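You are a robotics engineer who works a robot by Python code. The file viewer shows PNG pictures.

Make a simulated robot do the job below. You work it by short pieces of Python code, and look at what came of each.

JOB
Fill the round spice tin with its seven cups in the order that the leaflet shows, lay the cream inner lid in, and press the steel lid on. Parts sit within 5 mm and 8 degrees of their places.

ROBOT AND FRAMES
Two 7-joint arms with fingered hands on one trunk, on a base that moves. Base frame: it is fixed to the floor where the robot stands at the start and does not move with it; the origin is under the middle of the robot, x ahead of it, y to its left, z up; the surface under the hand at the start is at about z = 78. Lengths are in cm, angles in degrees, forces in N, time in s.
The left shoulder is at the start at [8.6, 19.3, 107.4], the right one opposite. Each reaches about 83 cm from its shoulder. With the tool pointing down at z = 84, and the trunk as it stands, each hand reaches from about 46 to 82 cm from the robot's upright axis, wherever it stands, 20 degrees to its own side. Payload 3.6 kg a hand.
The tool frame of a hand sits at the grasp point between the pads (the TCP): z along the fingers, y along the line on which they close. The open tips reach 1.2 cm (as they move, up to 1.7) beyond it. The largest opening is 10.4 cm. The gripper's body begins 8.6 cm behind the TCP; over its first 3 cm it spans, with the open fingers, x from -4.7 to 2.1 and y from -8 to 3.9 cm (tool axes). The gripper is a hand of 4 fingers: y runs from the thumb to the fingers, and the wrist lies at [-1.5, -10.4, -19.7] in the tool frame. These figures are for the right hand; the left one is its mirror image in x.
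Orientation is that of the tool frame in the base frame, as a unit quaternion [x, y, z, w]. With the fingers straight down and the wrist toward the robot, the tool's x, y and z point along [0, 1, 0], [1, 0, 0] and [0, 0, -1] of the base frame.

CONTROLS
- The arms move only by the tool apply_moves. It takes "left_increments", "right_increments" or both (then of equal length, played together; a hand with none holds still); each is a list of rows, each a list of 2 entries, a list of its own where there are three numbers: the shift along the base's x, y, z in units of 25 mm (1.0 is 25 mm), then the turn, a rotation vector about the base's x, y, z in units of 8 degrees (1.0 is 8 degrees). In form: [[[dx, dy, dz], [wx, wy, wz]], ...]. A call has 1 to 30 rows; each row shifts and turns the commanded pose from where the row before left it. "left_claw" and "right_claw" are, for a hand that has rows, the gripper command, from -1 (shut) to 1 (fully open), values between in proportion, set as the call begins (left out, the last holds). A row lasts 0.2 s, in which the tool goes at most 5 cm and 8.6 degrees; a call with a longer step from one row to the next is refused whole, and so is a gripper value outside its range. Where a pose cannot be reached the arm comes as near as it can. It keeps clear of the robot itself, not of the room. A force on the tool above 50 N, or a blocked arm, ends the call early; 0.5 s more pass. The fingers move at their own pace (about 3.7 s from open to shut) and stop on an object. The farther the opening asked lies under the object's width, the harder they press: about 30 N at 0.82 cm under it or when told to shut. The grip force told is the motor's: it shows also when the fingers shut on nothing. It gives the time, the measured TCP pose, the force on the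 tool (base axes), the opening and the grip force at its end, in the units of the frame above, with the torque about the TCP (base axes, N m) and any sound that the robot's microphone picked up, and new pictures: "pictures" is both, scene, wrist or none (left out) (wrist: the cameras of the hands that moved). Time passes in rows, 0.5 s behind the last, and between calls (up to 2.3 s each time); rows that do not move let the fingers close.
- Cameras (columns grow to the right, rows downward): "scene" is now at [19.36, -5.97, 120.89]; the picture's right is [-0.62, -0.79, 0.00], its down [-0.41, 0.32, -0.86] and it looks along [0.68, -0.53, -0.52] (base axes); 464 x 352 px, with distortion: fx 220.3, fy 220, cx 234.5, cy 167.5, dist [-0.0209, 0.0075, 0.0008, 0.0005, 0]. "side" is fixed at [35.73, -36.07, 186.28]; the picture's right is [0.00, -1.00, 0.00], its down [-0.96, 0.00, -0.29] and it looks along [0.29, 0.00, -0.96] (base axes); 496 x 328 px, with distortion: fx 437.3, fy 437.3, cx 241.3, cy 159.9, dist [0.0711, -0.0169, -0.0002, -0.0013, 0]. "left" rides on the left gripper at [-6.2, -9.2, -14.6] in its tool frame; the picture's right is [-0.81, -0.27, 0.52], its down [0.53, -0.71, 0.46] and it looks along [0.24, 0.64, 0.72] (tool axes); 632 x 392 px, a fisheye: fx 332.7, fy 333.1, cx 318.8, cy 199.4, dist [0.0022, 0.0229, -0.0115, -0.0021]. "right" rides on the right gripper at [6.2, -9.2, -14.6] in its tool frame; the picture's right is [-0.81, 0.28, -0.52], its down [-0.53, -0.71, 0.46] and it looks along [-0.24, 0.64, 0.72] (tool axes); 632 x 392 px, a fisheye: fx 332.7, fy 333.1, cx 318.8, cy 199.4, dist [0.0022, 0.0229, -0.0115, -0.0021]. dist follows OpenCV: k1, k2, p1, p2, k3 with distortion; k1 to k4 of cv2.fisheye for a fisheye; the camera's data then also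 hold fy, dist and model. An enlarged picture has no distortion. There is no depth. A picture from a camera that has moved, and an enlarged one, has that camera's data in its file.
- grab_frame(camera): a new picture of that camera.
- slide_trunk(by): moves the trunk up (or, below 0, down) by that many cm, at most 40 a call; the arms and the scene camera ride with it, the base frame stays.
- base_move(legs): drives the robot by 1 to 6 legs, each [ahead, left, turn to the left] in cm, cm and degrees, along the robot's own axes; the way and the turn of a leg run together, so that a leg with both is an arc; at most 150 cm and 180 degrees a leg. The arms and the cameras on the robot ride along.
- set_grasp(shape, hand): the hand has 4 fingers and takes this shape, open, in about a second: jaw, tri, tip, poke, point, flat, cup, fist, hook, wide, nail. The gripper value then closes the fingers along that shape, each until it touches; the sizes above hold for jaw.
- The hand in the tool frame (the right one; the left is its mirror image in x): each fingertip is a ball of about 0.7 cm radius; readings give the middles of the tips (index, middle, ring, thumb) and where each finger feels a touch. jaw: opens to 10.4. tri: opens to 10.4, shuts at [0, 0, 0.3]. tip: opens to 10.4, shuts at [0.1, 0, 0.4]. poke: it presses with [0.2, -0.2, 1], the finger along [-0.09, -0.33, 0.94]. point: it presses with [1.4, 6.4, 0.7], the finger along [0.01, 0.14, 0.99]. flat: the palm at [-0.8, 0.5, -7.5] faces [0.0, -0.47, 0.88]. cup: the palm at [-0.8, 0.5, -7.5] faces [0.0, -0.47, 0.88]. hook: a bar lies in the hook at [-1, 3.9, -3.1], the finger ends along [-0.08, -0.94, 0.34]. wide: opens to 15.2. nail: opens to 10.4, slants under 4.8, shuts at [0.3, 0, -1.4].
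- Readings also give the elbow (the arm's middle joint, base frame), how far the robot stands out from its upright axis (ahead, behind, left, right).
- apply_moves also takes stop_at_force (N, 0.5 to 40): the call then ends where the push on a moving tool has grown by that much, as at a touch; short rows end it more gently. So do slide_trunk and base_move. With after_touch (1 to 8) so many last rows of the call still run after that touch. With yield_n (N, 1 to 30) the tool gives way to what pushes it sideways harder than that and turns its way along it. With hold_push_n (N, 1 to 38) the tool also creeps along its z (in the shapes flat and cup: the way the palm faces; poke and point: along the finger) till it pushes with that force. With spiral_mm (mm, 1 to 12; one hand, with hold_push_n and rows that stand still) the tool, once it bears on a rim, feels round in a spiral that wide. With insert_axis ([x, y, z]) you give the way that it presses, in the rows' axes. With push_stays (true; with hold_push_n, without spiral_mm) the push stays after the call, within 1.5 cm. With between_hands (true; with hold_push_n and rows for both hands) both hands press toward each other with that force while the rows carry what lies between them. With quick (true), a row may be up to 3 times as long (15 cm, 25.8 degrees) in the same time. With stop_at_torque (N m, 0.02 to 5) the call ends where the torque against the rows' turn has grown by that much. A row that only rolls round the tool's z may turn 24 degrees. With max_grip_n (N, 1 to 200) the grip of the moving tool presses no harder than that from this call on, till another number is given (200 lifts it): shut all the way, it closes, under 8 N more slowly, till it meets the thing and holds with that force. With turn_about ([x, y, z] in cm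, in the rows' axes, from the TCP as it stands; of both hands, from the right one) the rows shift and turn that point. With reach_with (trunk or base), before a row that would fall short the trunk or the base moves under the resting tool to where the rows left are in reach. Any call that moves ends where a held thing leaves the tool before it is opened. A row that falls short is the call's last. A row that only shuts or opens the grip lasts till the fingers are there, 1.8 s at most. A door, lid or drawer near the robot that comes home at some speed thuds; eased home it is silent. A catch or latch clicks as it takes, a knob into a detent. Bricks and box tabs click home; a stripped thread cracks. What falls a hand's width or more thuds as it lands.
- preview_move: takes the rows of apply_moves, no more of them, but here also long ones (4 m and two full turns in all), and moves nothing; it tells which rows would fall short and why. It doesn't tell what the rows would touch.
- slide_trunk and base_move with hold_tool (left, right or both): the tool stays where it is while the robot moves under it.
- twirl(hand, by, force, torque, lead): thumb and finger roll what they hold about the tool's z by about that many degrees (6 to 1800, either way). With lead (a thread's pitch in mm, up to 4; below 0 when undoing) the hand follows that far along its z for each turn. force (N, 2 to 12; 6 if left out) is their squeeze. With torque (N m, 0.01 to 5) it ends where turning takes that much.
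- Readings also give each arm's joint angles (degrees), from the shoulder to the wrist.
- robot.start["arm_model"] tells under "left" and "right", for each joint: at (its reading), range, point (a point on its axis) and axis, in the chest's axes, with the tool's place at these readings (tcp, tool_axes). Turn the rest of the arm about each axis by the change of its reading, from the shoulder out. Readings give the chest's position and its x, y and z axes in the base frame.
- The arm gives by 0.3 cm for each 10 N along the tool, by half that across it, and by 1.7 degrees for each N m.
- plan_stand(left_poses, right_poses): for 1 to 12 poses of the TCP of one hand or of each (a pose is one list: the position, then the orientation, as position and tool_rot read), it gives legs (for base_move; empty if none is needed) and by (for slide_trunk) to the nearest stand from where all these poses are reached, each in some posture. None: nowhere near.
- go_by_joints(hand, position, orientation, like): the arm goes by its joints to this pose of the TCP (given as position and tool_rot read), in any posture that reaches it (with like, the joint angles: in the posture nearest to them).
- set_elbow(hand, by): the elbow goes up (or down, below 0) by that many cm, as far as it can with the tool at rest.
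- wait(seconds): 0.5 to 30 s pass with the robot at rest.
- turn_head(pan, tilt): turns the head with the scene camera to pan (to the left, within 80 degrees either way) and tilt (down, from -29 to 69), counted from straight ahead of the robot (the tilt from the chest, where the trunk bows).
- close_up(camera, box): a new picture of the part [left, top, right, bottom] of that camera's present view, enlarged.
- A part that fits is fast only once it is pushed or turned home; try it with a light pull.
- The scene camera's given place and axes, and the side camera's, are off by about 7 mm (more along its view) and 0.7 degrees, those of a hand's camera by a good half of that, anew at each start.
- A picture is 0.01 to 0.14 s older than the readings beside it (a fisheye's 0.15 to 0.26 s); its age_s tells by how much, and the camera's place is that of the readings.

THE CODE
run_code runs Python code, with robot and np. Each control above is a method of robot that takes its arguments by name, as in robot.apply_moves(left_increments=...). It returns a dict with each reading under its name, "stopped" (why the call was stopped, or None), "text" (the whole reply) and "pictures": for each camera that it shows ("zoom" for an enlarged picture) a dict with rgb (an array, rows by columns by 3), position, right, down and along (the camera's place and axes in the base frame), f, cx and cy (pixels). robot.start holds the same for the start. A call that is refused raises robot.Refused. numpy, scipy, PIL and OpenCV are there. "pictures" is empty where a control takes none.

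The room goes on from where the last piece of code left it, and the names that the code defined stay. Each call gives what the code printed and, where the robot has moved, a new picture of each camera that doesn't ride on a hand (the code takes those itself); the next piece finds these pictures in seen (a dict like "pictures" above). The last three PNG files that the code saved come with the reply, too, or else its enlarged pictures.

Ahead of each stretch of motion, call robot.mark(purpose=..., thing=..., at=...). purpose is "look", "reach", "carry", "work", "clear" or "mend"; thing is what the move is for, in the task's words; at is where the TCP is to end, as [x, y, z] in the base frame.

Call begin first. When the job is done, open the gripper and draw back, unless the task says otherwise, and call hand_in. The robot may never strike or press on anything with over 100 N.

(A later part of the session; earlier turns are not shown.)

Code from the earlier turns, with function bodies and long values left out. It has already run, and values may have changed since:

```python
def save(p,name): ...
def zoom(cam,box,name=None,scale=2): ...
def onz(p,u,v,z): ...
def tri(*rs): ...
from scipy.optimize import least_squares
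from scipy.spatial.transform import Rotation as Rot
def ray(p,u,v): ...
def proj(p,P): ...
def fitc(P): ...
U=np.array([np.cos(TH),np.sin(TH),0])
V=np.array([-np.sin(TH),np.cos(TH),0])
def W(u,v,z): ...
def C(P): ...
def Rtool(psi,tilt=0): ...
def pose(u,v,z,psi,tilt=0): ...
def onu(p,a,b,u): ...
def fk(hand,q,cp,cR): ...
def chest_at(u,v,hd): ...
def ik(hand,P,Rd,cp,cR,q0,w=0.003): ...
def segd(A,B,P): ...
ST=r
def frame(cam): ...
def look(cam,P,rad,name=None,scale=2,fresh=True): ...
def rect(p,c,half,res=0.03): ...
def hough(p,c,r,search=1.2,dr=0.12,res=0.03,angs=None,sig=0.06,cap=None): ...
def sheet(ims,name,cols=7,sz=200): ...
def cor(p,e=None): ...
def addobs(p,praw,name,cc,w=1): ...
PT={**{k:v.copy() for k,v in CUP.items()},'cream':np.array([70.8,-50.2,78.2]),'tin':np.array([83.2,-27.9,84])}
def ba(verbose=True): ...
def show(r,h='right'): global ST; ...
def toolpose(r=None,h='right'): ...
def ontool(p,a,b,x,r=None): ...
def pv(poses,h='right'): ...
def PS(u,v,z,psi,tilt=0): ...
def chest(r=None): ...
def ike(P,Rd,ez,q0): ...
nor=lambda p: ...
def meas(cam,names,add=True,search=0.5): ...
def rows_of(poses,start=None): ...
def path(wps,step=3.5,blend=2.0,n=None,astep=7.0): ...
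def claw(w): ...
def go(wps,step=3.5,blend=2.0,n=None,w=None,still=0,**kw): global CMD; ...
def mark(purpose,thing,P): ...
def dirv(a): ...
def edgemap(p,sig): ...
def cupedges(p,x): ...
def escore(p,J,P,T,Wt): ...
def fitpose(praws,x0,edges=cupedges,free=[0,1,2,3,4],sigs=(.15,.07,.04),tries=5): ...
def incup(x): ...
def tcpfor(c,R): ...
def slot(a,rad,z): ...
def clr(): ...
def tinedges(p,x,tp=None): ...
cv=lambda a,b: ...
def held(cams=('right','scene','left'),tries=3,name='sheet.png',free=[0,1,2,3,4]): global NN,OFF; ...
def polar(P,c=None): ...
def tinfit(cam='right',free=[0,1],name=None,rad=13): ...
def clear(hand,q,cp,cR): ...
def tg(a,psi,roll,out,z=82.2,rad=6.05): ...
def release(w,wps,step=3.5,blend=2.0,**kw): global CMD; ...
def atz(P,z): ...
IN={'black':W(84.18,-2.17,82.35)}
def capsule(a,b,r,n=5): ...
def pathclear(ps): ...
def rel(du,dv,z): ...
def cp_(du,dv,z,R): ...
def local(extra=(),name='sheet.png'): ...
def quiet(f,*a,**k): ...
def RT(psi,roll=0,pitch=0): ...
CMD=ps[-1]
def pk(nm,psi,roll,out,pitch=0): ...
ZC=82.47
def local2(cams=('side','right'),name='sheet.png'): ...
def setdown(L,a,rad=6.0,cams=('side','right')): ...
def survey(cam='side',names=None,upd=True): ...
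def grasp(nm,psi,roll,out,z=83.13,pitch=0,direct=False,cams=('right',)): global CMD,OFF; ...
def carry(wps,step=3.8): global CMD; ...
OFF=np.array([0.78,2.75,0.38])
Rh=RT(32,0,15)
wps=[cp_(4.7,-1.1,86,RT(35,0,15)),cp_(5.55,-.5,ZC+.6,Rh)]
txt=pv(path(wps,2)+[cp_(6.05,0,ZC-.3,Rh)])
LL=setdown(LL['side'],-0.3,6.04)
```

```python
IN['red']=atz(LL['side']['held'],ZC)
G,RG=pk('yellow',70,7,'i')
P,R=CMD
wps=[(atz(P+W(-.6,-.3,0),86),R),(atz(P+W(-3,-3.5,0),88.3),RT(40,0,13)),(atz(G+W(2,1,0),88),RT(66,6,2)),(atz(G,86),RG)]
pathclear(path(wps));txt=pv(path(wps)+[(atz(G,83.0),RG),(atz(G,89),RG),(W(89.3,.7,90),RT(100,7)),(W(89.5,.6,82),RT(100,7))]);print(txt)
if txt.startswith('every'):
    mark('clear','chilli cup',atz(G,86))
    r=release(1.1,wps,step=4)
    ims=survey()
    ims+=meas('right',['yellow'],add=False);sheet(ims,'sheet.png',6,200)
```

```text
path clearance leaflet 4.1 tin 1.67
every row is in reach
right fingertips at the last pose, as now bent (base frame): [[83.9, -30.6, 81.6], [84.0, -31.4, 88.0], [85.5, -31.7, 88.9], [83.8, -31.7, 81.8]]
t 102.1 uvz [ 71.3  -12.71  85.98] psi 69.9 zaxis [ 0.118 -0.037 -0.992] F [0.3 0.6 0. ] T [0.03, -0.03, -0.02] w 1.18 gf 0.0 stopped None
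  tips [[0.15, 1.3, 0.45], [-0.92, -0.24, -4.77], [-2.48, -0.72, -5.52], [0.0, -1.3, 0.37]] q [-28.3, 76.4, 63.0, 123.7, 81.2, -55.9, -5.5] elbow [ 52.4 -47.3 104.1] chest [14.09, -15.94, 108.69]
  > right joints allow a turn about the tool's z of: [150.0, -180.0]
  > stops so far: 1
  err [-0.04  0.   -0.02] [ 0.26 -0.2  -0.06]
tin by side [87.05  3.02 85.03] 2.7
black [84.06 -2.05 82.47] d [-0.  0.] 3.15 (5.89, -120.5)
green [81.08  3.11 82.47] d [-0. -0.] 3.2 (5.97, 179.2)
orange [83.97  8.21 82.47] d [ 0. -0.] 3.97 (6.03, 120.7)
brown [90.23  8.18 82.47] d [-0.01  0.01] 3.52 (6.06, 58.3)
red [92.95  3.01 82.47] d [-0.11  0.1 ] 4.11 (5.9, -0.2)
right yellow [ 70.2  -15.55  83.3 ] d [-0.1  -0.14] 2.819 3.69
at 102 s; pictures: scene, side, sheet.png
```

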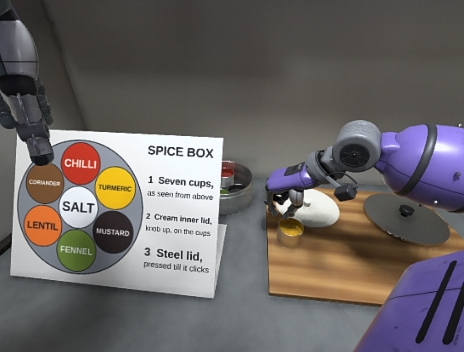

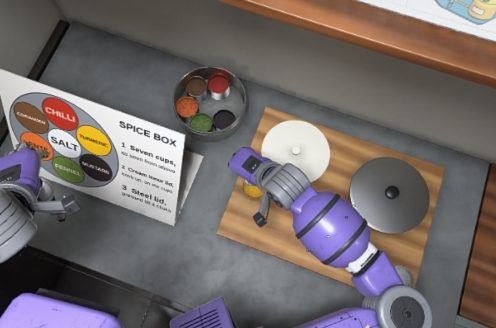

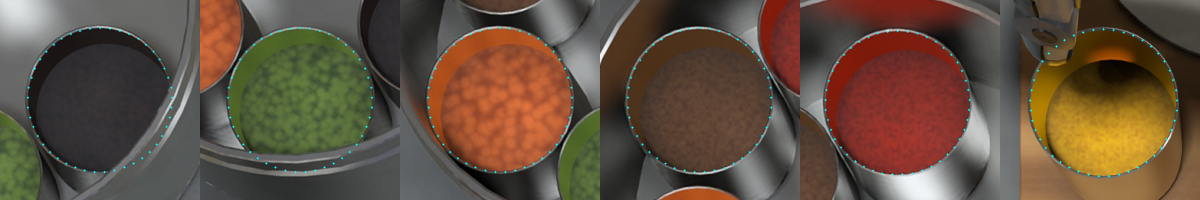

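```python
mark('reach','turmeric cup',atz(G,83.1))
PT['yellow']=W(70.27,-15.47,83.3)
x=grasp('yellow',70,7,'i',z=83.08,cams=('right','side'))
sw=np.degrees(np.arctan2(-OFF[0],-OFF[1]));psi=float(np.clip(108-sw,88,103));print(sw,psi)
Ry=RT(psi,7)
wps=[(atz(CMD[0],89.5),CMD[1]),(W(80,-6,90.5),RT((70+psi)/2,7)),cp_(2.5,-4.45,90.0,Ry)]
fin=[cp_(2.85,-5,87.1,Ry),cp_(2.95,-5.2,ZC-.3,Ry)]
pathclear(path(wps)+fin);txt=pv(path(wps,4)+fin);print(txt)
if x is not False and ST['right_gripper_force']>15 and txt.startswith('every'):
    mark('carry','turmeric cup',fin[-1][0])
    r=carry(wps)
    x=held(('right','side'),tries=2,name='a.png');tinfit('right')
```

```text
t 104.1 uvz [ 71.29 -12.8   83.19] psi 69.8 zaxis [ 0.116 -0.038 -0.993] F [ 0.6 -0.3  2. ] T [-0.03, 0.03, 0.02] w 1.19 gf 0.0 stopped None
  tips [[0.15, 1.3, 0.45], [-0.92, -0.24, -4.77], [-2.48, -0.72, -5.52], [0.0, -1.3, 0.37]] q [-29.8, 76.5, 58.7, 123.2, 78.0, -50.9, -5.0] elbow [ 52.4 -47.3 103.9] chest [14.08, -15.94, 108.69]
  > right_touch: [-, -, -, [0.29, -1.57, 1.18]]
  > right joints allow a turn about the tool's z of: [150.0, -190.0]
  > stops so far: 1
  err [-0.02 -0.03  0.1 ] [ 0.26 -0.09 -0.21]
t 105.6 uvz [ 71.51 -12.86  83.04] psi 69.8 zaxis [ 0.116 -0.038 -0.993] F [ 0.5 -0.4  1.1] T [0.02, 0.02, -0.02] w 0.01 gf 17.7 stopped None
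  tips [[0.07, 0.55, 0.42], [-0.96, -0.26, -5.22], [-2.49, -0.68, -6.1], [-0.03, -0.59, 0.2]] q [-29.9, 76.6, 58.6, 123.2, 78.0, -50.8, -5.0] elbow [ 52.4 -47.3 103.9] chest [14.08, -15.94, 108.69]
  > left_mean force: [-0.08, -0.23, -0.17]
  > right_mean force: [-0.39, -0.51, 2.48]
  > right_touch: [[0.14, 0.17, 0.34], -, -, [0.0, -0.11, 0.4]]
  > right joints allow a turn about the tool's z of: [150.0, -190.0]
  > stops so far: 1
  err [ 0.19 -0.09 -0.05] [ 0.26 -0.09 -0.21]
code23:15: RuntimeWarning: invalid value encountered in sqrt
  h=o-c;h-=n*(h@n);d=np.linalg.norm(h);h/=d;ca=2.9/d;sa=np.sqrt(1-ca*ca)
held [ 70.41 -15.31  83.25] tilt [0.7 0.5] 4.95 OFF [ 0.16 -2.68 -0.25] polar (24.77, -132.2)
-3.3483221806077617 103.0
  path clearance leaflet 11.4 tin 1.17
every row is in reach
right fingertips at the last pose, as now bent (base frame): [[84.0, -30.5, 81.6], [84.2, -31.5, 87.2], [85.6, -32.1, 88.3], [83.9, -31.6, 81.8]]
t 108.8 uvz [89.19  1.24 89.7 ] psi 103.0 zaxis [ 0.12   0.032 -0.992] F [ 0.3  0.2 -0.5] T [0.0, -0.01, 0.03] w 0.01 gf 17.9 stopped None
  tips [[0.07, 0.55, 0.42], [-0.87, -0.19, -5.92], [-2.54, -0.44, -6.55], [-0.09, -0.5, 0.21]] q [-47.4, 131.8, 71.7, 37.7, 137.5, -70.8, -79.8] elbow [ 64.7 -22.2 110.2] chest [14.02, -15.86, 108.71]
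  > right_touch: [[0.08, 0.19, 0.38], -, -, [-0.01, -0.08, 0.33]]
  > right joints allow a turn about the tool's z of: [50.0, 0.0]
  > stops so far: 1
  err [ 0.06  0.   -0.07] [ 0.26 -0.05  0.03]
  clear {'fore': 13.3, 'wrist': 14.2, 'cam': 14.2, 'wall': 3.1}
held [89.77 -1.3  89.84] tilt [-0.4 -0.6] 5.93 OFF [-0.01 -2.6  -0.15] polar (5.12, -57.9)
tin by right [86.98  3.02 85.03] 2.89
at 109 s; pictures: scene, side, sheet.png, a.png
```

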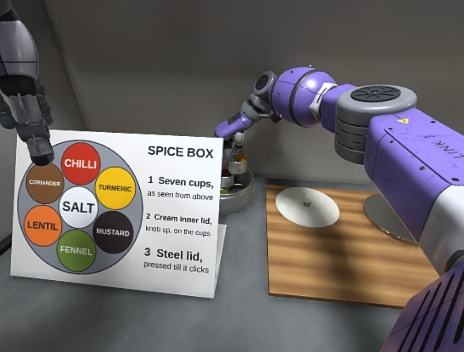

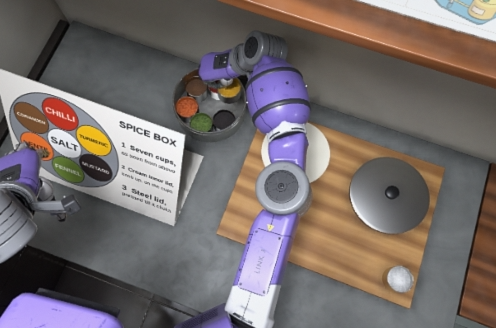

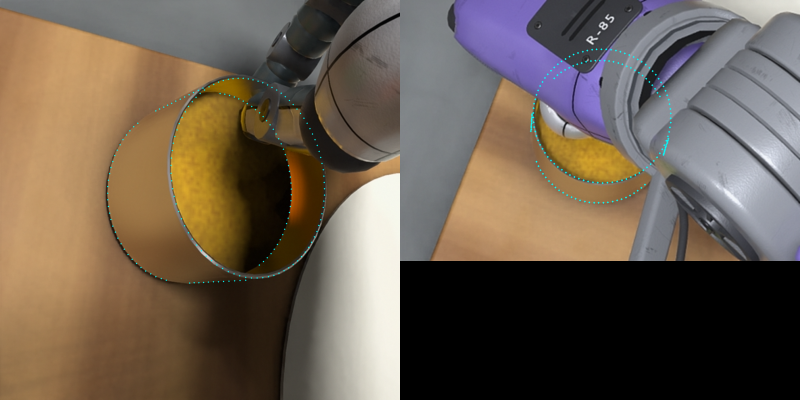

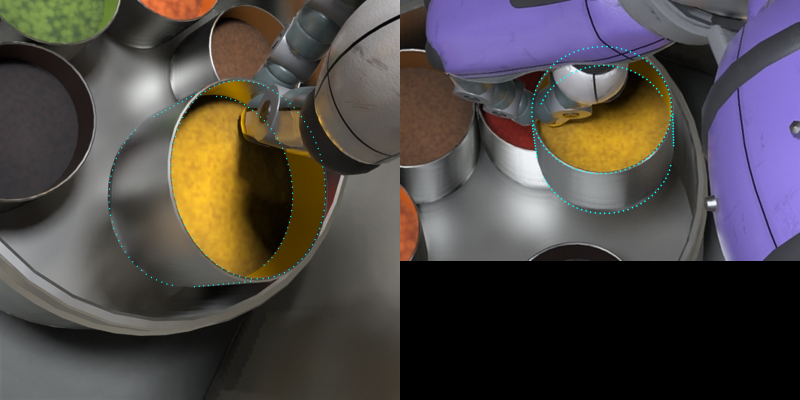

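```python
OFF=np.array([0.0,-2.66,-0.17])
r=go([cp_(2.8,-5.0,87.1,Ry)],n=4);LL=local2()
for cam in LL: print(cam,[round(float(np.linalg.norm((LL[cam]['held']-LL[cam][k])[:2])),2) for k in('red','black')])
```

```text
t 110.1 uvz [89.32  0.53 86.88] psi 102.9 zaxis [ 0.12   0.032 -0.992] F [-0.2 -1.2 -0.8] T [0.01, 0.01, -0.01] w 0.01 gf 18.2 stopped None
  tips [[0.07, 0.55, 0.42], [-0.87, -0.19, -5.92], [-2.54, -0.44, -6.55], [-0.09, -0.5, 0.21]] q [-50.7, 131.0, 72.2, 38.0, 138.4, -68.5, -82.0] elbow [ 64.7 -22.5 108.7] chest [14.02, -15.87, 108.71]
  > right_touch: [[0.1, 0.23, 0.43], -, -, [0.01, -0.13, 0.36]]
  > right joints allow a turn about the tool's z of: [40.0, 0.0]
  > stops so far: 1
  err [ 0.05 -0.1  -0.05] [ 0.27 -0.05 -0.08]
side tin d [ 0.04 -0.01  0.  ]
   held d [0.03 0.09] 3.02 (5.74, -60.4)
   black d [ 0. -0.] 3.19 (5.91, -120.9)
   green d [-0.  0.] 3.26 (6.01, 179.1)
   orange d [ 0. -0.] 3.99 (6.06, 121.0)
   brown d [-0.03  0.03] 3.07 (6.05, 59.1)
   red d [ 0.   -1.06] 2.1 (5.96, -10.4)
right tin d [-0.1  -0.01  0.  ]
   held d [0.06 0.13] 3.14 (5.8, -58.7)
   black d [-0.04  0.05] 3.23 (5.81, -120.2)
   green d [-0.09  0.05] 3.74 (5.96, 178.7)
   orange d [-0.06  0.1 ] 4.25 (6.11, 119.9)
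   brown d [-0.09  0.1 ] 2.7 (6.16, 58.7)
   red d [0.15 0.01] 2.04 (6.15, -0.1)
side [4.95, 5.87]
right [5.85, 5.94]
at 110 s; pictures: scene, side, sheet.png
```

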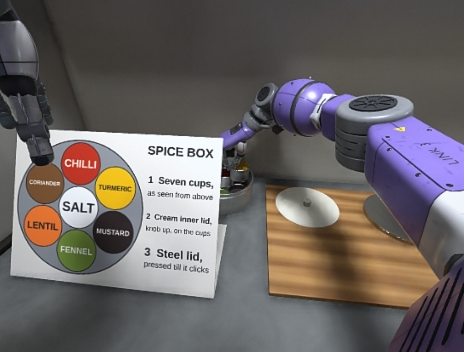

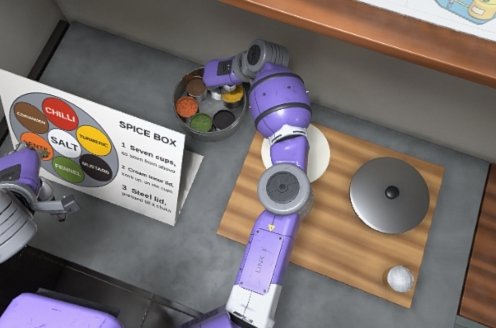

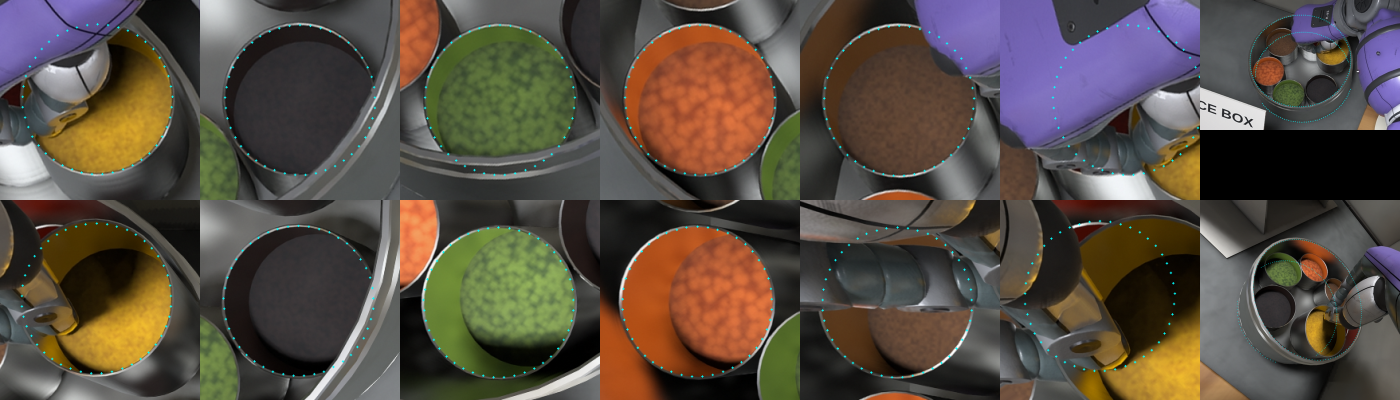

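```python
P,R=CMD;d=W(0.04,-0.22,0)
r=go([(P+d-[0,0,.3],R),(P+d-[0,0,87.1-ZC+.4],R)],n=16,blend=.1,stop_at_force=3)
LL=local2()
```

```text
t 113.8 uvz [89.17  0.27 82.28] psi 102.9 zaxis [ 0.12   0.032 -0.992] F [-0.6 -0.9 -0.1] T [0.0, 0.02, -0.01] w 0.01 gf 18.3 stopped stopped in row 16 (right hand): the force on the tool changed by as much as was asked; the commanded pose now lies on the row's line, as far along as the tool got
  tips [[0.07, 0.55, 0.42], [-0.87, -0.19, -5.92], [-2.54, -0.44, -6.55], [-0.09, -0.5, 0.21]] q [-56.8, 131.9, 73.5, 35.6, 140.5, -65.6, -86.2] elbow [ 64.8 -22.3 106.7] chest [14.02, -15.86, 108.71]
  > right_touch: [[0.15, 0.24, 0.39], -, -, [0.07, -0.08, 0.36]]
  > right joints allow a turn about the tool's z of: [40.0, 0.0]
  > stops so far: 1
  > stopped in row 16 (right hand): the force on the tool changed by as much as was asked; the commanded pose now lies on the row's line, as far along as the tool got
  err [0. 0. 0.] [0. 0. 0.]
side tin d [0.01 0.02 0.  ]
   held d [0.22 0.12] 2.82 (6.01, -61.2)
   black d [ 0.01 -0.01] 3.22 (5.92, -120.4)
   green d [0. 0.] 3.24 (5.98, 179.4)
   orange d [ 0. -0.] 4.0 (6.01, 120.9)
   brown d [-0.02  0.05] 3.17 (6.06, 58.7)
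   red d [-1.03  0.17] 1.69 (4.86, 1.5)
right tin d [-0.14 -0.01  0.  ]
   held d [0.19 0.14] 2.68 (6.02, -59.9)
   black d [-0.06  0.05] 3.11 (5.81, -120.1)
   green d [-0.14  0.08] 3.6 (5.98, 178.4)
   orange d [-0.09  0.19] 4.0 (6.17, 119.4)
   brown d [-0.14  0.26] 1.9 (6.28, 59.6)
   red d [0.07 0.01] 2.69 (6.11, -0.1)
at 114 s; pictures: scene, side, sheet.png
```

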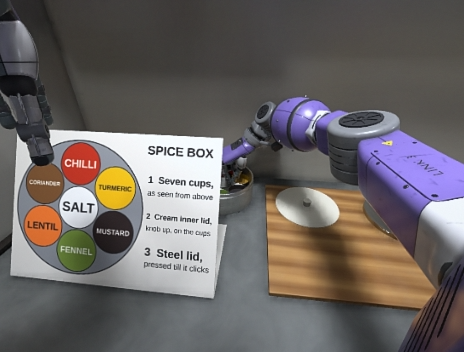

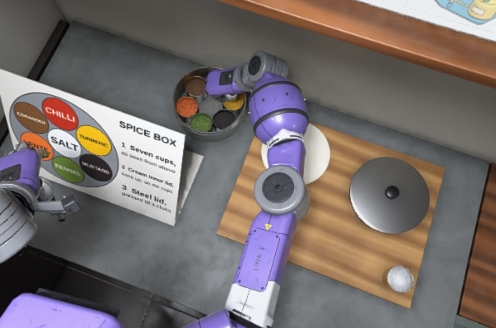

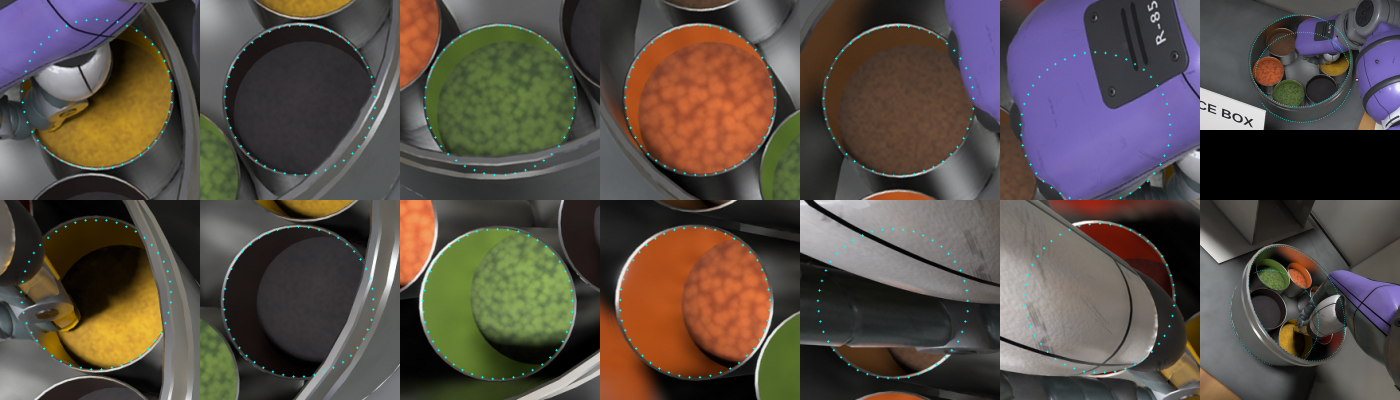

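```python
IN['yellow']=atz(LL['side']['held'],ZC)
G,RG=pk('white',25,4,'i')
P,R=CMD
wps=[(atz(P+W(-.2,0,0),86),R),(atz(P+W(-2.5,-3.5,0),88.3),RT(97,7)),(W(78,-17,89),RT(75,6)),(atz(G+W(1,2,0),88),RT(28,4)),(atz(G,86),RG)]
pathclear(path(wps));txt=pv(path(wps,4)+[(atz(G,83.0),RG),(atz(G,89),RG),(W(76,-20,90),RT(58,4)),(W(87,5.7,90),RT(90,4)),(W(87,5.7,82),RT(90,4))]);print(txt)
if txt.startswith('every'):
    mark('clear','turmeric cup',atz(G,86))
    r=release(1.1,wps,step=4)
    ims=survey()
    ims+=meas('right',['white'],add=False);sheet(ims,'sheet.png',7,200)
    print(fitc(C(np.array(list(IN.values())))))
    look('side',PT['tin']-[0,0,2],11,'a')
```

```text
path clearance leaflet 14.8 tin 1.75
every row is in reach
right fingertips at the last pose, as now bent (base frame): [[83.8, -24.7, 81.6], [84.0, -25.6, 87.9], [85.4, -26.5, 88.7], [83.5, -25.8, 81.8]]
t 119.3 uvz [ 64.51 -52.11  86.04] psi 25.0 zaxis [ 0.029 -0.066 -0.997] F [ 0.3  0.6 -0.3] T [-0.01, 0.0, -0.02] w 1.01 gf 0.0 stopped None
  tips [[0.08, 1.38, 0.39], [-0.8, -0.44, -4.71], [-2.55, -0.68, -5.57], [-0.03, -1.4, 0.21]] q [-31.4, 27.5, 93.2, 107.2, 87.5, -75.8, -30.3] elbow [ 28.1 -51.5  96.9] chest [14.06, -15.99, 108.8]
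  > right joints allow a turn about the tool's z of: [160.0, -130.0]
  > stops so far: 1
  err [0.21 0.12 0.04] [-0.15  0.01 -0.02]
tin by side [87.05  3.03 85.03] 2.81
black [84.07 -2.06 82.47] d [ 0.01 -0.01] 3.24 (5.9, -120.4)
green [81.08  3.11 82.47] d [-0.  0.] 3.21 (5.97, 179.2)
orange [83.97  8.21 82.47] d [0. 0.] 3.98 (6.03, 120.7)
brown [90.22  8.17 82.47] d [-0.01 -0.  ] 3.5 (6.05, 58.3)
red [92.95  3.   82.47] d [ 0. -0.] 4.1 (5.9, -0.3)
yellow [89.96 -2.23 82.47] d [ 0.   -0.02] 4.2 (6.02, -61.0)
right white [ 61.53 -53.34  83.3 ] d [-0.13  0.07] 2.851 3.2
(array([87.05,  3.08]), np.float64(5.98), array([-0.04, -0.01,  0.01,  0.03, -0.08,  0.08]))
at 119 s; pictures: scene, side, sheet.png, a.png
```

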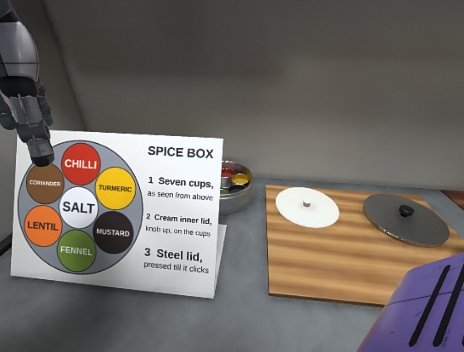

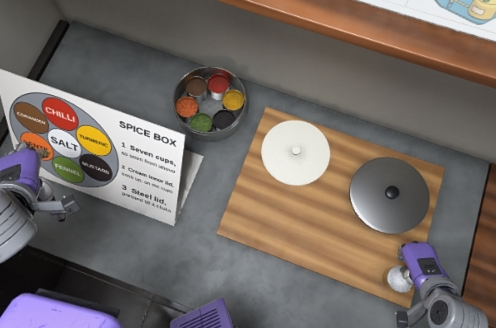

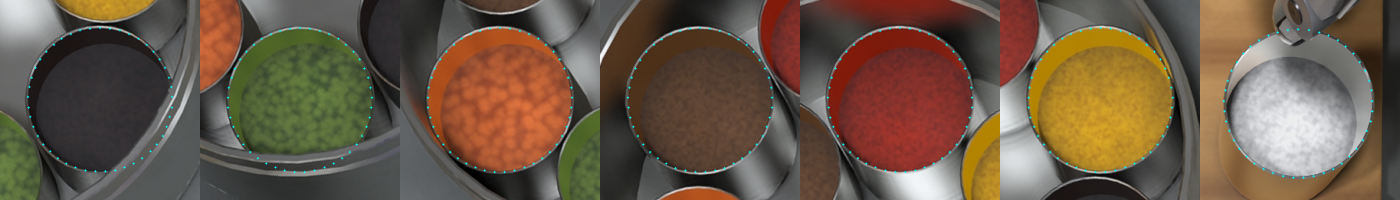

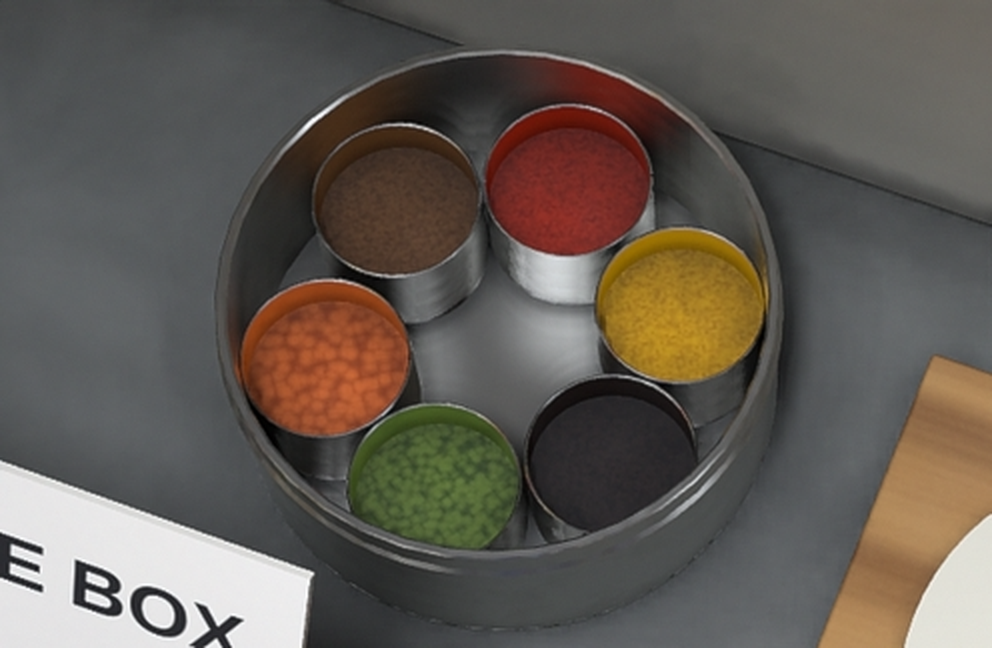

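```python
mark('reach','salt cup',atz(G,83.1))
PT['white']=W(61.58,-53.37,83.3)
x=grasp('white',25,4,'i',z=83.13,cams=('right','side'))
sw=np.degrees(np.arctan2(-OFF[0]+.1,-OFF[1]+.5));psi=float(np.clip(89-sw,68,93));print(sw,psi)
Rs=RT(psi,4)
wps=[(atz(CMD[0],89.5),CMD[1]),(W(77,-18,90.5),RT((25+psi)/2+4,4)),cp_(0,0,90.0,Rs),cp_(0,0.03,87.1,Rs)]
fin=[cp_(0,0,ZC-.3,Rs)]
ps=path(wps,3.8);pathclear(ps+fin);txt=pv(ps+fin);print(txt)
print([(polar(P+R.apply(OFF))[0],round(float((P+R.apply(OFF))[2]-4.1),1)) for P,R in ps[-8:]])
if x is not False and ST['right_gripper_force']>15 and txt.startswith('every'):
    mark('carry','salt cup',fin[-1][0])
    r=carry(wps)
    x=held(('right','side'),tries=2,name='a.png');LL=local2()
```

```text
t 121.7 uvz [ 64.32 -52.22  83.15] psi 25.0 zaxis [ 0.028 -0.068 -0.997] F [ 0.1 -0.1  0.6] T [0.03, 0.01, 0.0] w 1.0 gf 0.0 stopped stopped in row 7 (right hand): the force on the tool changed by as much as was asked; the commanded pose now lies on the row's line, as far along as the tool got
  tips [[0.08, 1.38, 0.39], [-0.8, -0.44, -4.71], [-2.55, -0.68, -5.57], [-0.03, -1.4, 0.21]] q [-29.3, 25.7, 89.1, 106.9, 85.4, -73.2, -32.6] elbow [ 27.6 -51.1  95.5] chest [14.06, -15.99, 108.8]
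  > right joints allow a turn about the tool's z of: [170.0, -160.0]
  > stops so far: 1
  > stopped in row 7 (right hand): the force on the tool changed by as much as was asked; the commanded pose now lies on the row's line, as far along as the tool got
  err [0. 0. 0.] [0. 0. 0.]
t 123.0 uvz [ 64.32 -52.21  83.11] psi 25.0 zaxis [ 0.031 -0.067 -0.997] F [-0.1  0.1 -0.1] T [0.0, -0.04, -0.02] w 0.01 gf 18.2 stopped None
  tips [[0.22, 0.47, 0.42], [-0.84, -0.43, -5.19], [-2.47, -0.73, -5.92], [-0.17, -0.58, 0.4]] q [-29.3, 25.7, 89.0, 106.9, 85.3, -73.2, -32.6] elbow [ 27.4 -51.   95.6] chest [14.06, -15.99, 108.8]
  > left_mean force: [0.04, 0.23, 0.02]
  > right_mean force: [-0.37, 0.29, 0.62]
  > right_touch: [[0.07, 0.04, 0.41], -, -, [-0.06, -0.3, 0.39]]
  > right joints allow a turn about the tool's z of: [170.0, -160.0]
  > stops so far: 1
  err [-0.    0.01 -0.04] [ 0.06 -0.15  0.01]
held [ 62.57 -54.44  81.72] tilt [15.9 11.6] 3.37 OFF [-1.18 -2.53  1.48] polar (62.47, -113.1)
22.875868104004713 68.0
  path clearance leaflet 3.2 tin 2.51
every row is in reach
right fingertips at the last pose, as now bent (base frame): [[83.5, -24.7, 83.1], [83.4, -25.7, 88.8], [84.4, -27.1, 89.7], [83.1, -25.7, 83.2]]
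[(19.93, 85.2), (16.13, 85.3), (12.32, 85.5), (8.51, 85.6), (4.7, 85.7), (1.05, 85.7), (0.01, 84.2), (0.03, 83.0)]
t 128.1 uvz [86.71  5.85 88.44] psi 67.9 zaxis [ 0.058 -0.029 -0.998] F [-0.9 -0.2 -1.6] T [0.01, -0.03, 0.01] w 0.01 gf 18.2 stopped None
  tips [[0.34, 0.27, 0.4], [-0.82, -0.31, -5.76], [-2.46, -0.3, -6.59], [0.01, -0.74, 0.41]] q [-45.3, 125.1, 72.6, 68.0, 104.8, -47.8, -15.8] elbow [ 64.3 -26.4 110.7] chest [14.09, -15.99, 108.78]
  > right_touch: [[0.08, 0.02, 0.35], -, -, [0.06, -0.38, 0.25]]
  > right joints allow a turn about the tool's z of: [100.0, -40.0]
  > stops so far: 1
  err [-0.11 -0.04 -0.06] [-0.14  0.4  -0.12]
  clear {'fore': 8.4, 'wrist': 8.7, 'cam': 3.1, 'wall': 10.5}
held [86.68  2.9  88.49] tilt [3.8 0.3] 4.58 OFF [-1.09 -2.75  0.03] polar (0.39, -159.4)
side tin d [0.06 0.01 0.  ]
   held d [0.05 0.07] 1.91 (0.39, -168.2)
   black d [-0.02  0.02] 2.17 (5.93, -121.0)
   green d [ 0.01 -0.01] 2.77 (6.03, 179.4)
   orange d [ 0.   -0.01] 3.69 (6.04, 121.3)
   brown d [-0.08 -0.04] 2.28 (5.92, 59.2)
   red d [0.39 0.9 ] 1.79 (6.29, 7.9)
   yellow d [-0.38 -0.2 ] 1.11 (6.01, -65.7)
right tin d [-0.22  0.09  0.  ]
   held d [-0.08 -0.06] 2.49 (0.36, -127.6)
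   black d [-0.22 -0.08] 3.06 (6.04, -119.6)
   green d [-0.17 -0.22] 3.43 (5.92, -177.8)
   orange d [-0.21 -0.28] 4.12 (5.71, 122.5)
   brown d [-0.32 -0.23] 2.07 (5.72, 57.5)
   red d [-0.32 -0.11] 1.92 (5.8, -2.3)
   yellow d [-0.29 -0.13] 3.02 (6.18, -62.6)
at 128 s; pictures: scene, side, a.png, sheet.png
```

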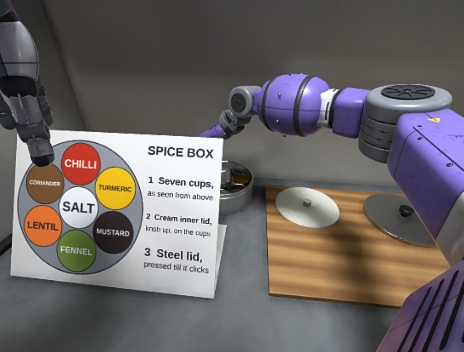

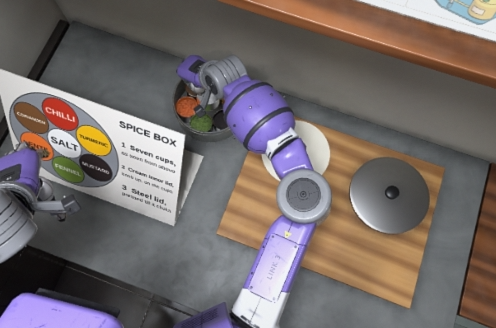

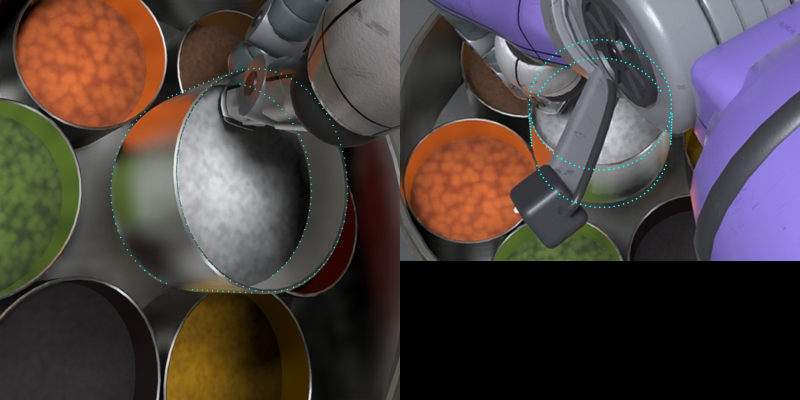

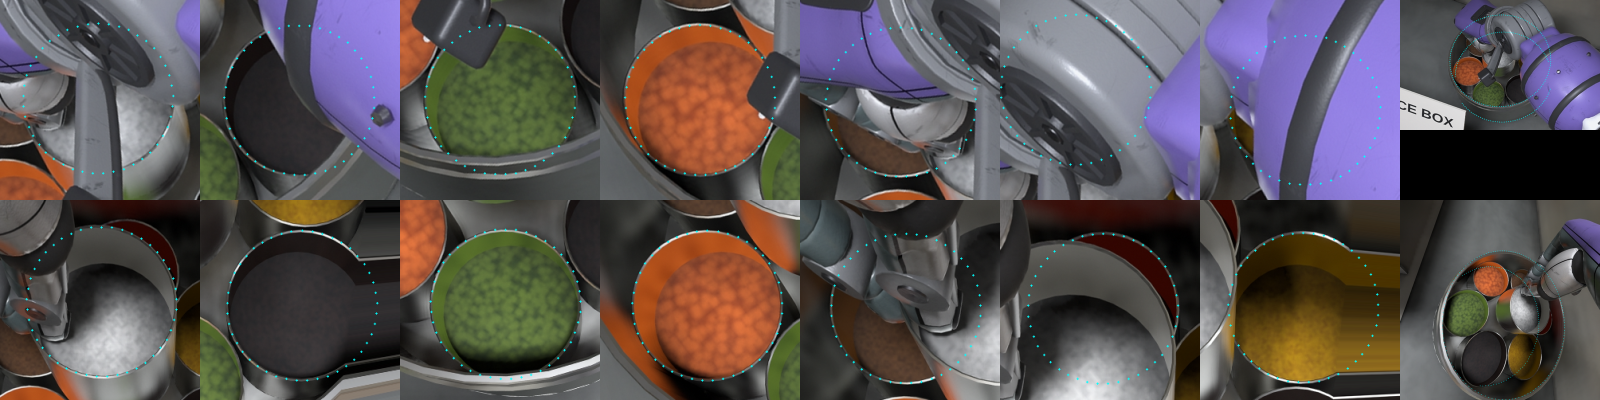

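```python
t,R=toolpose();c=t+R.apply(OFF)
pr_=look('right',c-[0,0,1.5],4.8)
for x0 in ([0,0],[3.8,0],[2,1]):
    xx,s,im=fitpose([pr_],np.r_[c,x0],tries=1,sigs=(.07,.035,.02));print(C(xx[:3]).round(2),xx[3:].round(1),s,incup(xx)[0].round(2))
sheet(im,'a.png',1,1000)
pr2=look('right',IN['orange']-[0,0,1.],5.5)
xx,s,im=fitpose([pr2],np.r_[IN['orange']+W(-.2,-.25,0),0,0],tries=1,sigs=(.07,.035),free=[0,1,2]);print(C(xx[:3]-IN['orange']).round(2),xx[3:].round(1),s)
```

```text
[86.71  2.9  88.43] [3.2 0.5] 2.8547317565061596 [-1.11 -2.73  0.1 ]
[86.71  2.9  88.43] [3.2 0.5] 2.8547255831468714 [-1.11 -2.73  0.1 ]
[86.71  2.9  88.43] [3.2 0.5] 2.8547312556347317 [-1.11 -2.73  0.1 ]
[ 0.01 -0.06 -0.51] [0. 0.] 3.142123526683042
at 128 s; pictures: a.png
```

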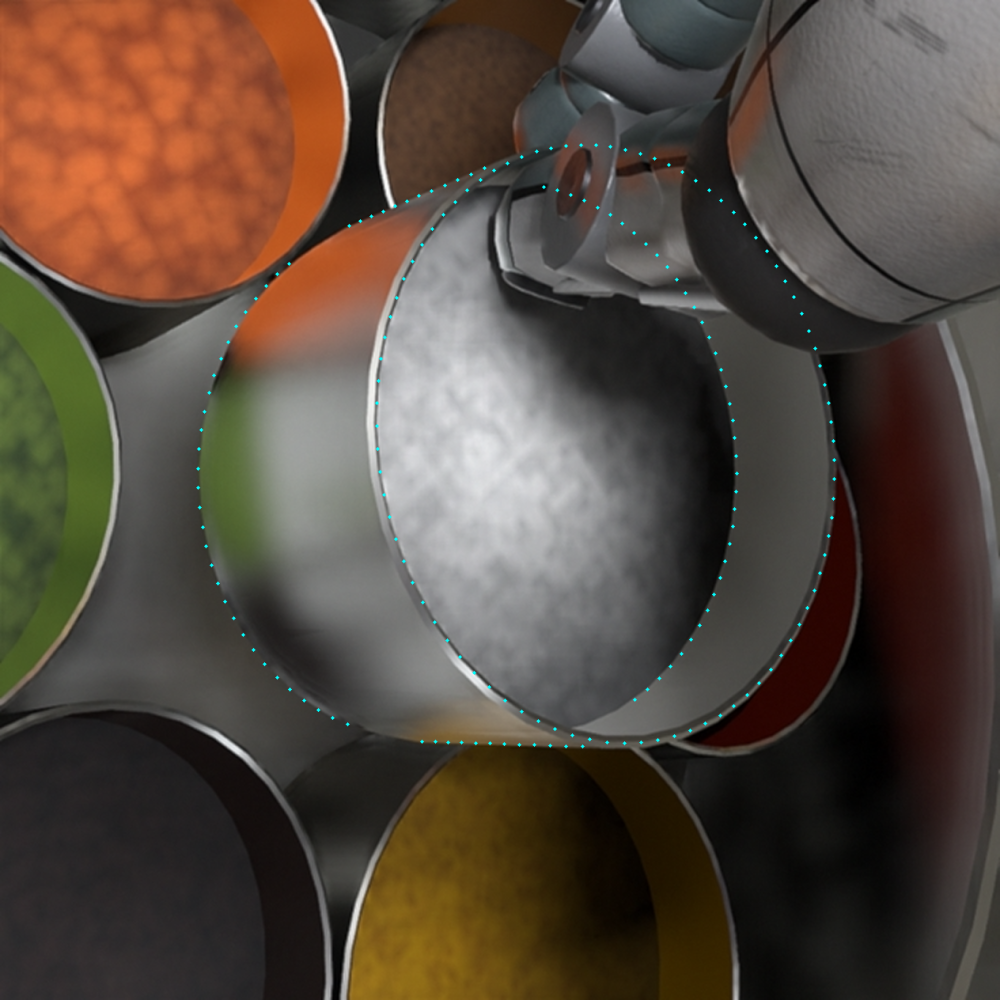

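```python
OFF=np.array([-1.05,-2.8,-0.05])
P,R=CMD;c=P+R.apply(OFF);R2=Rot.from_rotvec(np.radians(-3.2*U-0.5*V))*R
r=go([(c+W(.33,.13,-1.45)-R2.apply(OFF),R2)],n=4)
def ringpose():
    frame('right');obs=[]
    for k in ('black','green','orange','yellow'):
        p=cor(look('right',IN[k],4.6,fresh=False));cc,rr,s,vis=hough(p,IN[k],2.82,search=.45,dr=.05);obs.append((IN[k],ray(p,*proj(p,cc)[0])));print(k,C(cc-IN[k]).round(2),round(rr,2),round(s,2))
    s=least_squares(lambda d:np.concatenate([np.cross(X-o-d,v) for X,(o,v) in obs]),np.zeros(3));print('cam shift',C(s.x).round(2),np.abs(s.fun).max().round(2));return s.x
def saltpos():
    d=ringpose();t,R=toolpose();c=t+R.apply(OFF)
    pr_=look('right',c-[0,0,1.5],5);p=cor(pr_)
    xx,s,im=fitpose([pr_],np.r_[c,0,0],tries=1,sigs=(.1,.05,.025));print('fit',C(xx[:3]+d).round(2),xx[3:].round(1))
    cc,rr,s,v1=hough(p,c,2.82,search=.45,dr=.05);o,v=ray(p,*proj(p,cc)[0]);print('right',C(cc+d).round(2),rr)
    ps=cor(look('side',c,4.6));c2,rr,s,v2=hough(ps,c,2.82,search=.45,dr=0);print('side',C(c2).round(2),s)
    X,e=tri((o+d,v),ray(ps,*proj(ps,c2)[0]));print('tri',C(X).round(2),e)
    sheet(im+[v1,v2],'sheet.png',3,400)
saltpos()
```

```text
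t 129.1 uvz [87.2   5.96 86.92] psi 67.7 zaxis [ 0.065 -0.081 -0.995] F [ 0.   0.2 -0.8] T [0.01, -0.04, 0.02] w 0.01 gf 18.3 stopped None
  tips [[0.34, 0.27, 0.4], [-0.82, -0.31, -5.76], [-2.46, -0.3, -6.59], [0.01, -0.74, 0.41]] q [-46.4, 127.7, 71.3, 65.0, 104.1, -48.4, -16.3] elbow [ 64.7 -24.6 110.4] chest [14.08, -15.98, 108.78]
  > right_touch: [[0.19, 0.0, 0.41], -, -, [0.26, -0.18, 0.34]]
  > right joints allow a turn about the tool's z of: [100.0, -30.0]
  > stops so far: 1
  err [ 0.05 -0.04  0.04] [ 0.08  0.47 -0.26]
black [ 0.03 -0.04  0.  ] 2.85 3.26
green [ 0.01 -0.09  0.  ] 2.82 3.7
orange [-0.02 -0.1   0.  ] 2.81 4.21
yellow [ 0.06 -0.14  0.  ] 2.88 3.03
cam shift [-0.01  0.09 -0.03] 0.05
fit [87.13  3.25 87.09] [0.3 0.3]
right [87.07  3.29 87.17] 2.905464729094562
side [87.01  3.12 87.21] 1.9892550204181285
tri [87.08  3.22 87.11] [np.float64(0.07815321453685352), np.float64(0.07815321453686308)]
at 129 s; pictures: scene, side, sheet.png
```

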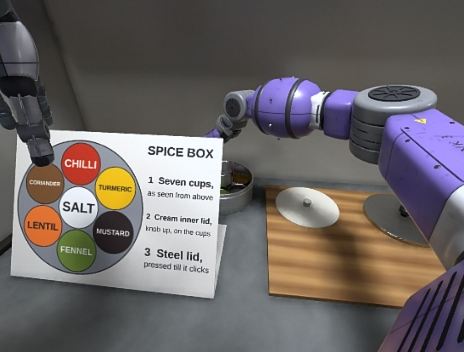

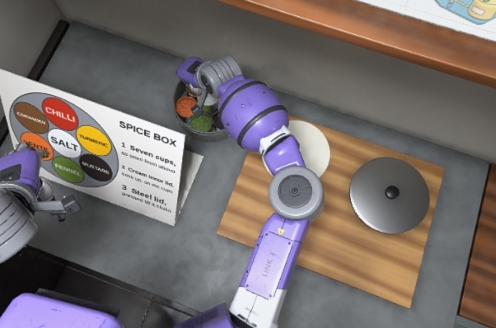

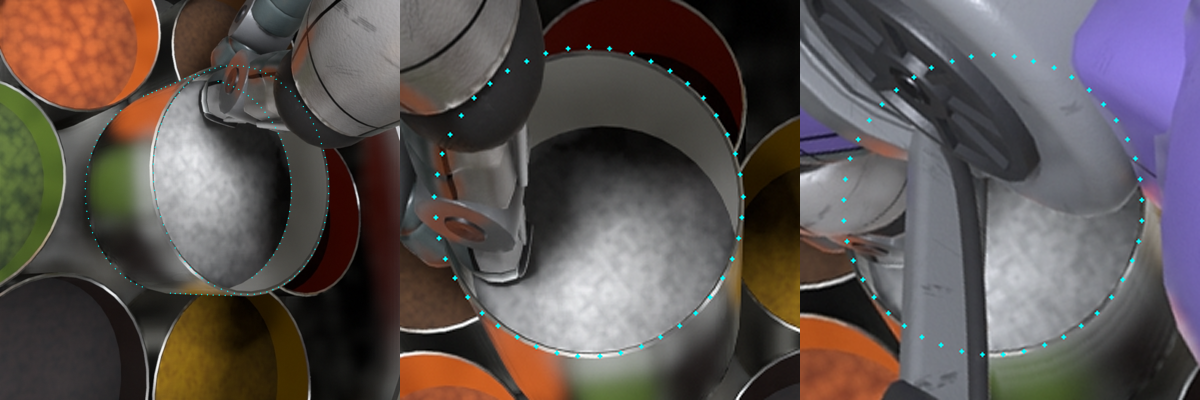

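```python
P,R=CMD;d=W(-0.03,-0.12,0)
r=go([(P+d-[0,0,.25],R),(P+d-[0,0,87.12-ZC+.25],R)],n=18,blend=.1,stop_at_force=2.5)
saltpos();LL=local2(('side',),name='a.png')
```

```text
t 132.5 uvz [87.03  5.83 83.32] psi 67.8 zaxis [ 0.065 -0.081 -0.995] F [ 0.2 -0.6 -0.4] T [-0.02, -0.05, 0.01] w 0.01 gf 18.0 stopped stopped in row 15 (right hand): the force on the tool changed by as much as was asked; the commanded pose now lies on the row's line, as far along as the tool got
  tips [[0.22, 0.42, 0.41], [-0.82, -0.31, -5.76], [-2.46, -0.3, -6.59], [0.07, -0.6, 0.43]] q [-50.1, 127.9, 70.4, 64.6, 104.3, -44.0, -17.0] elbow [ 64.6 -24.3 108.9] chest [14.06, -16.0, 108.78]
  > right_touch: [[0.09, 0.1, 0.52], -, -, [0.21, -0.22, 0.26]]
  > right joints allow a turn about the tool's z of: [90.0, -30.0]
  > stops so far: 1
  > stopped in row 15 (right hand): the force on the tool changed by as much as was asked; the commanded pose now lies on the row's line, as far along as the tool got
  err [0. 0. 0.] [0. 0. 0.]
black [ 0.01 -0.12  0.  ] 2.88 3.16
green [ 0.03 -0.15  0.  ] 2.82 3.46
orange [ 0.04 -0.04  0.  ] 2.86 4.3
yellow [ 0.08 -0.12  0.  ] 2.9 3.24
cam shift [ 0.01  0.11 -0.08] 0.05
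fit [86.54  3.08 83.67] [-0.7 -1.1]
right [86.68  3.19 83.52] 2.9662966342523394
side [86.56  3.02 83.61] 2.248005846687127
tri [86.57  3.09 83.64] [np.float64(0.07522893861973759), np.float64(0.07522893861971111)]
side tin d [0.   0.07 0.  ]
   held d [-0.38  0.16] 2.25 (0.5, -170.5)
   black d [-0.02  0.  ] 2.0 (5.97, -120.2)
   green d [ 0.   -0.06] 2.61 (5.97, -179.5)
   orange d [ 0. -0.] 3.98 (5.97, 121.1)
   brown d [0.01 0.02] 1.7 (6.01, 58.0)
   red d [-0.06  0.38] 1.47 (5.84, 2.7)
   yellow d [ 0.43 -0.75] 1.29 (6.94, -61.2)
at 133 s; pictures: scene, side, sheet.png
```

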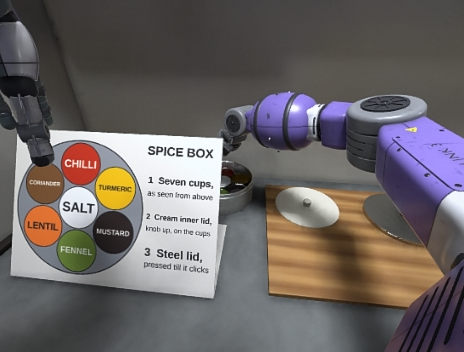

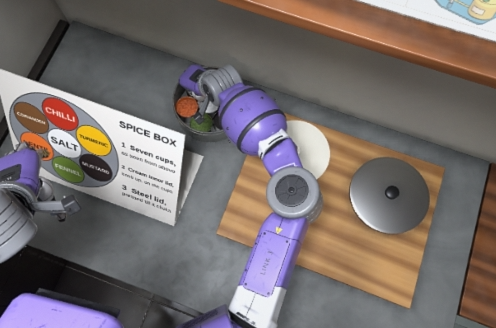

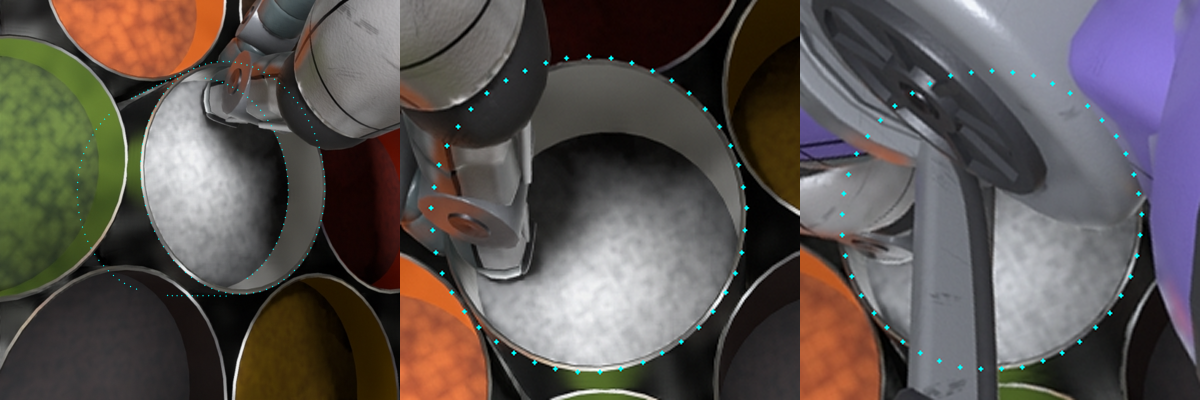

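```python
P,R=CMD;d=W(0.18,0,0)
r=go([(P+d-[0,0,.1],R),(P+d-[0,0,1.2],R)],n=10,blend=.05,stop_at_force=3)
OFF=np.array([-.8,-2.8,-.1])
saltpos();look('right',toolpose()[0],5,'a',1)
```

```text
t 133.9 uvz [87.14  5.81 83.17] psi 67.8 zaxis [ 0.067 -0.081 -0.994] F [-0.9 -1.3 -0.1] T [0.0, -0.01, 0.0] w 0.01 gf 18.7 stopped stopped in row 4 (right hand): the force on the tool changed by as much as was asked; the commanded pose now lies on the row's line, as far along as the tool got
  tips [[0.22, 0.42, 0.41], [-0.82, -0.31, -5.76], [-2.46, -0.3, -6.59], [0.07, -0.6, 0.43]] q [-50.1, 128.0, 70.4, 64.4, 104.5, -44.0, -17.2] elbow [ 64.6 -24.3 108.9] chest [14.05, -16.0, 108.78]
  > right_touch: [[0.15, 0.03, 0.52], -, -, [0.17, -0.2, 0.33]]
  > right joints allow a turn about the tool's z of: [90.0, -30.0]
  > stops so far: 1
  > stopped in row 4 (right hand): the force on the tool changed by as much as was asked; the commanded pose now lies on the row's line, as far along as the tool got
  err [0. 0. 0.] [0. 0. 0.]
black [-0.13  0.05  0.  ] 2.85 3.21
green [-0.07 -0.04  0.  ] 2.8 3.57
orange [-0.1   0.02  0.  ] 2.83 4.33
yellow [-0.12  0.07  0.  ] 2.86 3.3
cam shift [ 0.06 -0.03  0.09] 0.05
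fit [86.53  3.07 83.69] [-0.6 -0.8]
right [86.64  3.15 83.57] 2.942181240623833
side [86.61  3.   83.48] 2.289099918627795
tri [86.59  3.06 83.6 ] [np.float64(0.0824531475704212), np.float64(0.08245314757044624)]
at 134 s; pictures: scene, side, sheet.png, a.png
```

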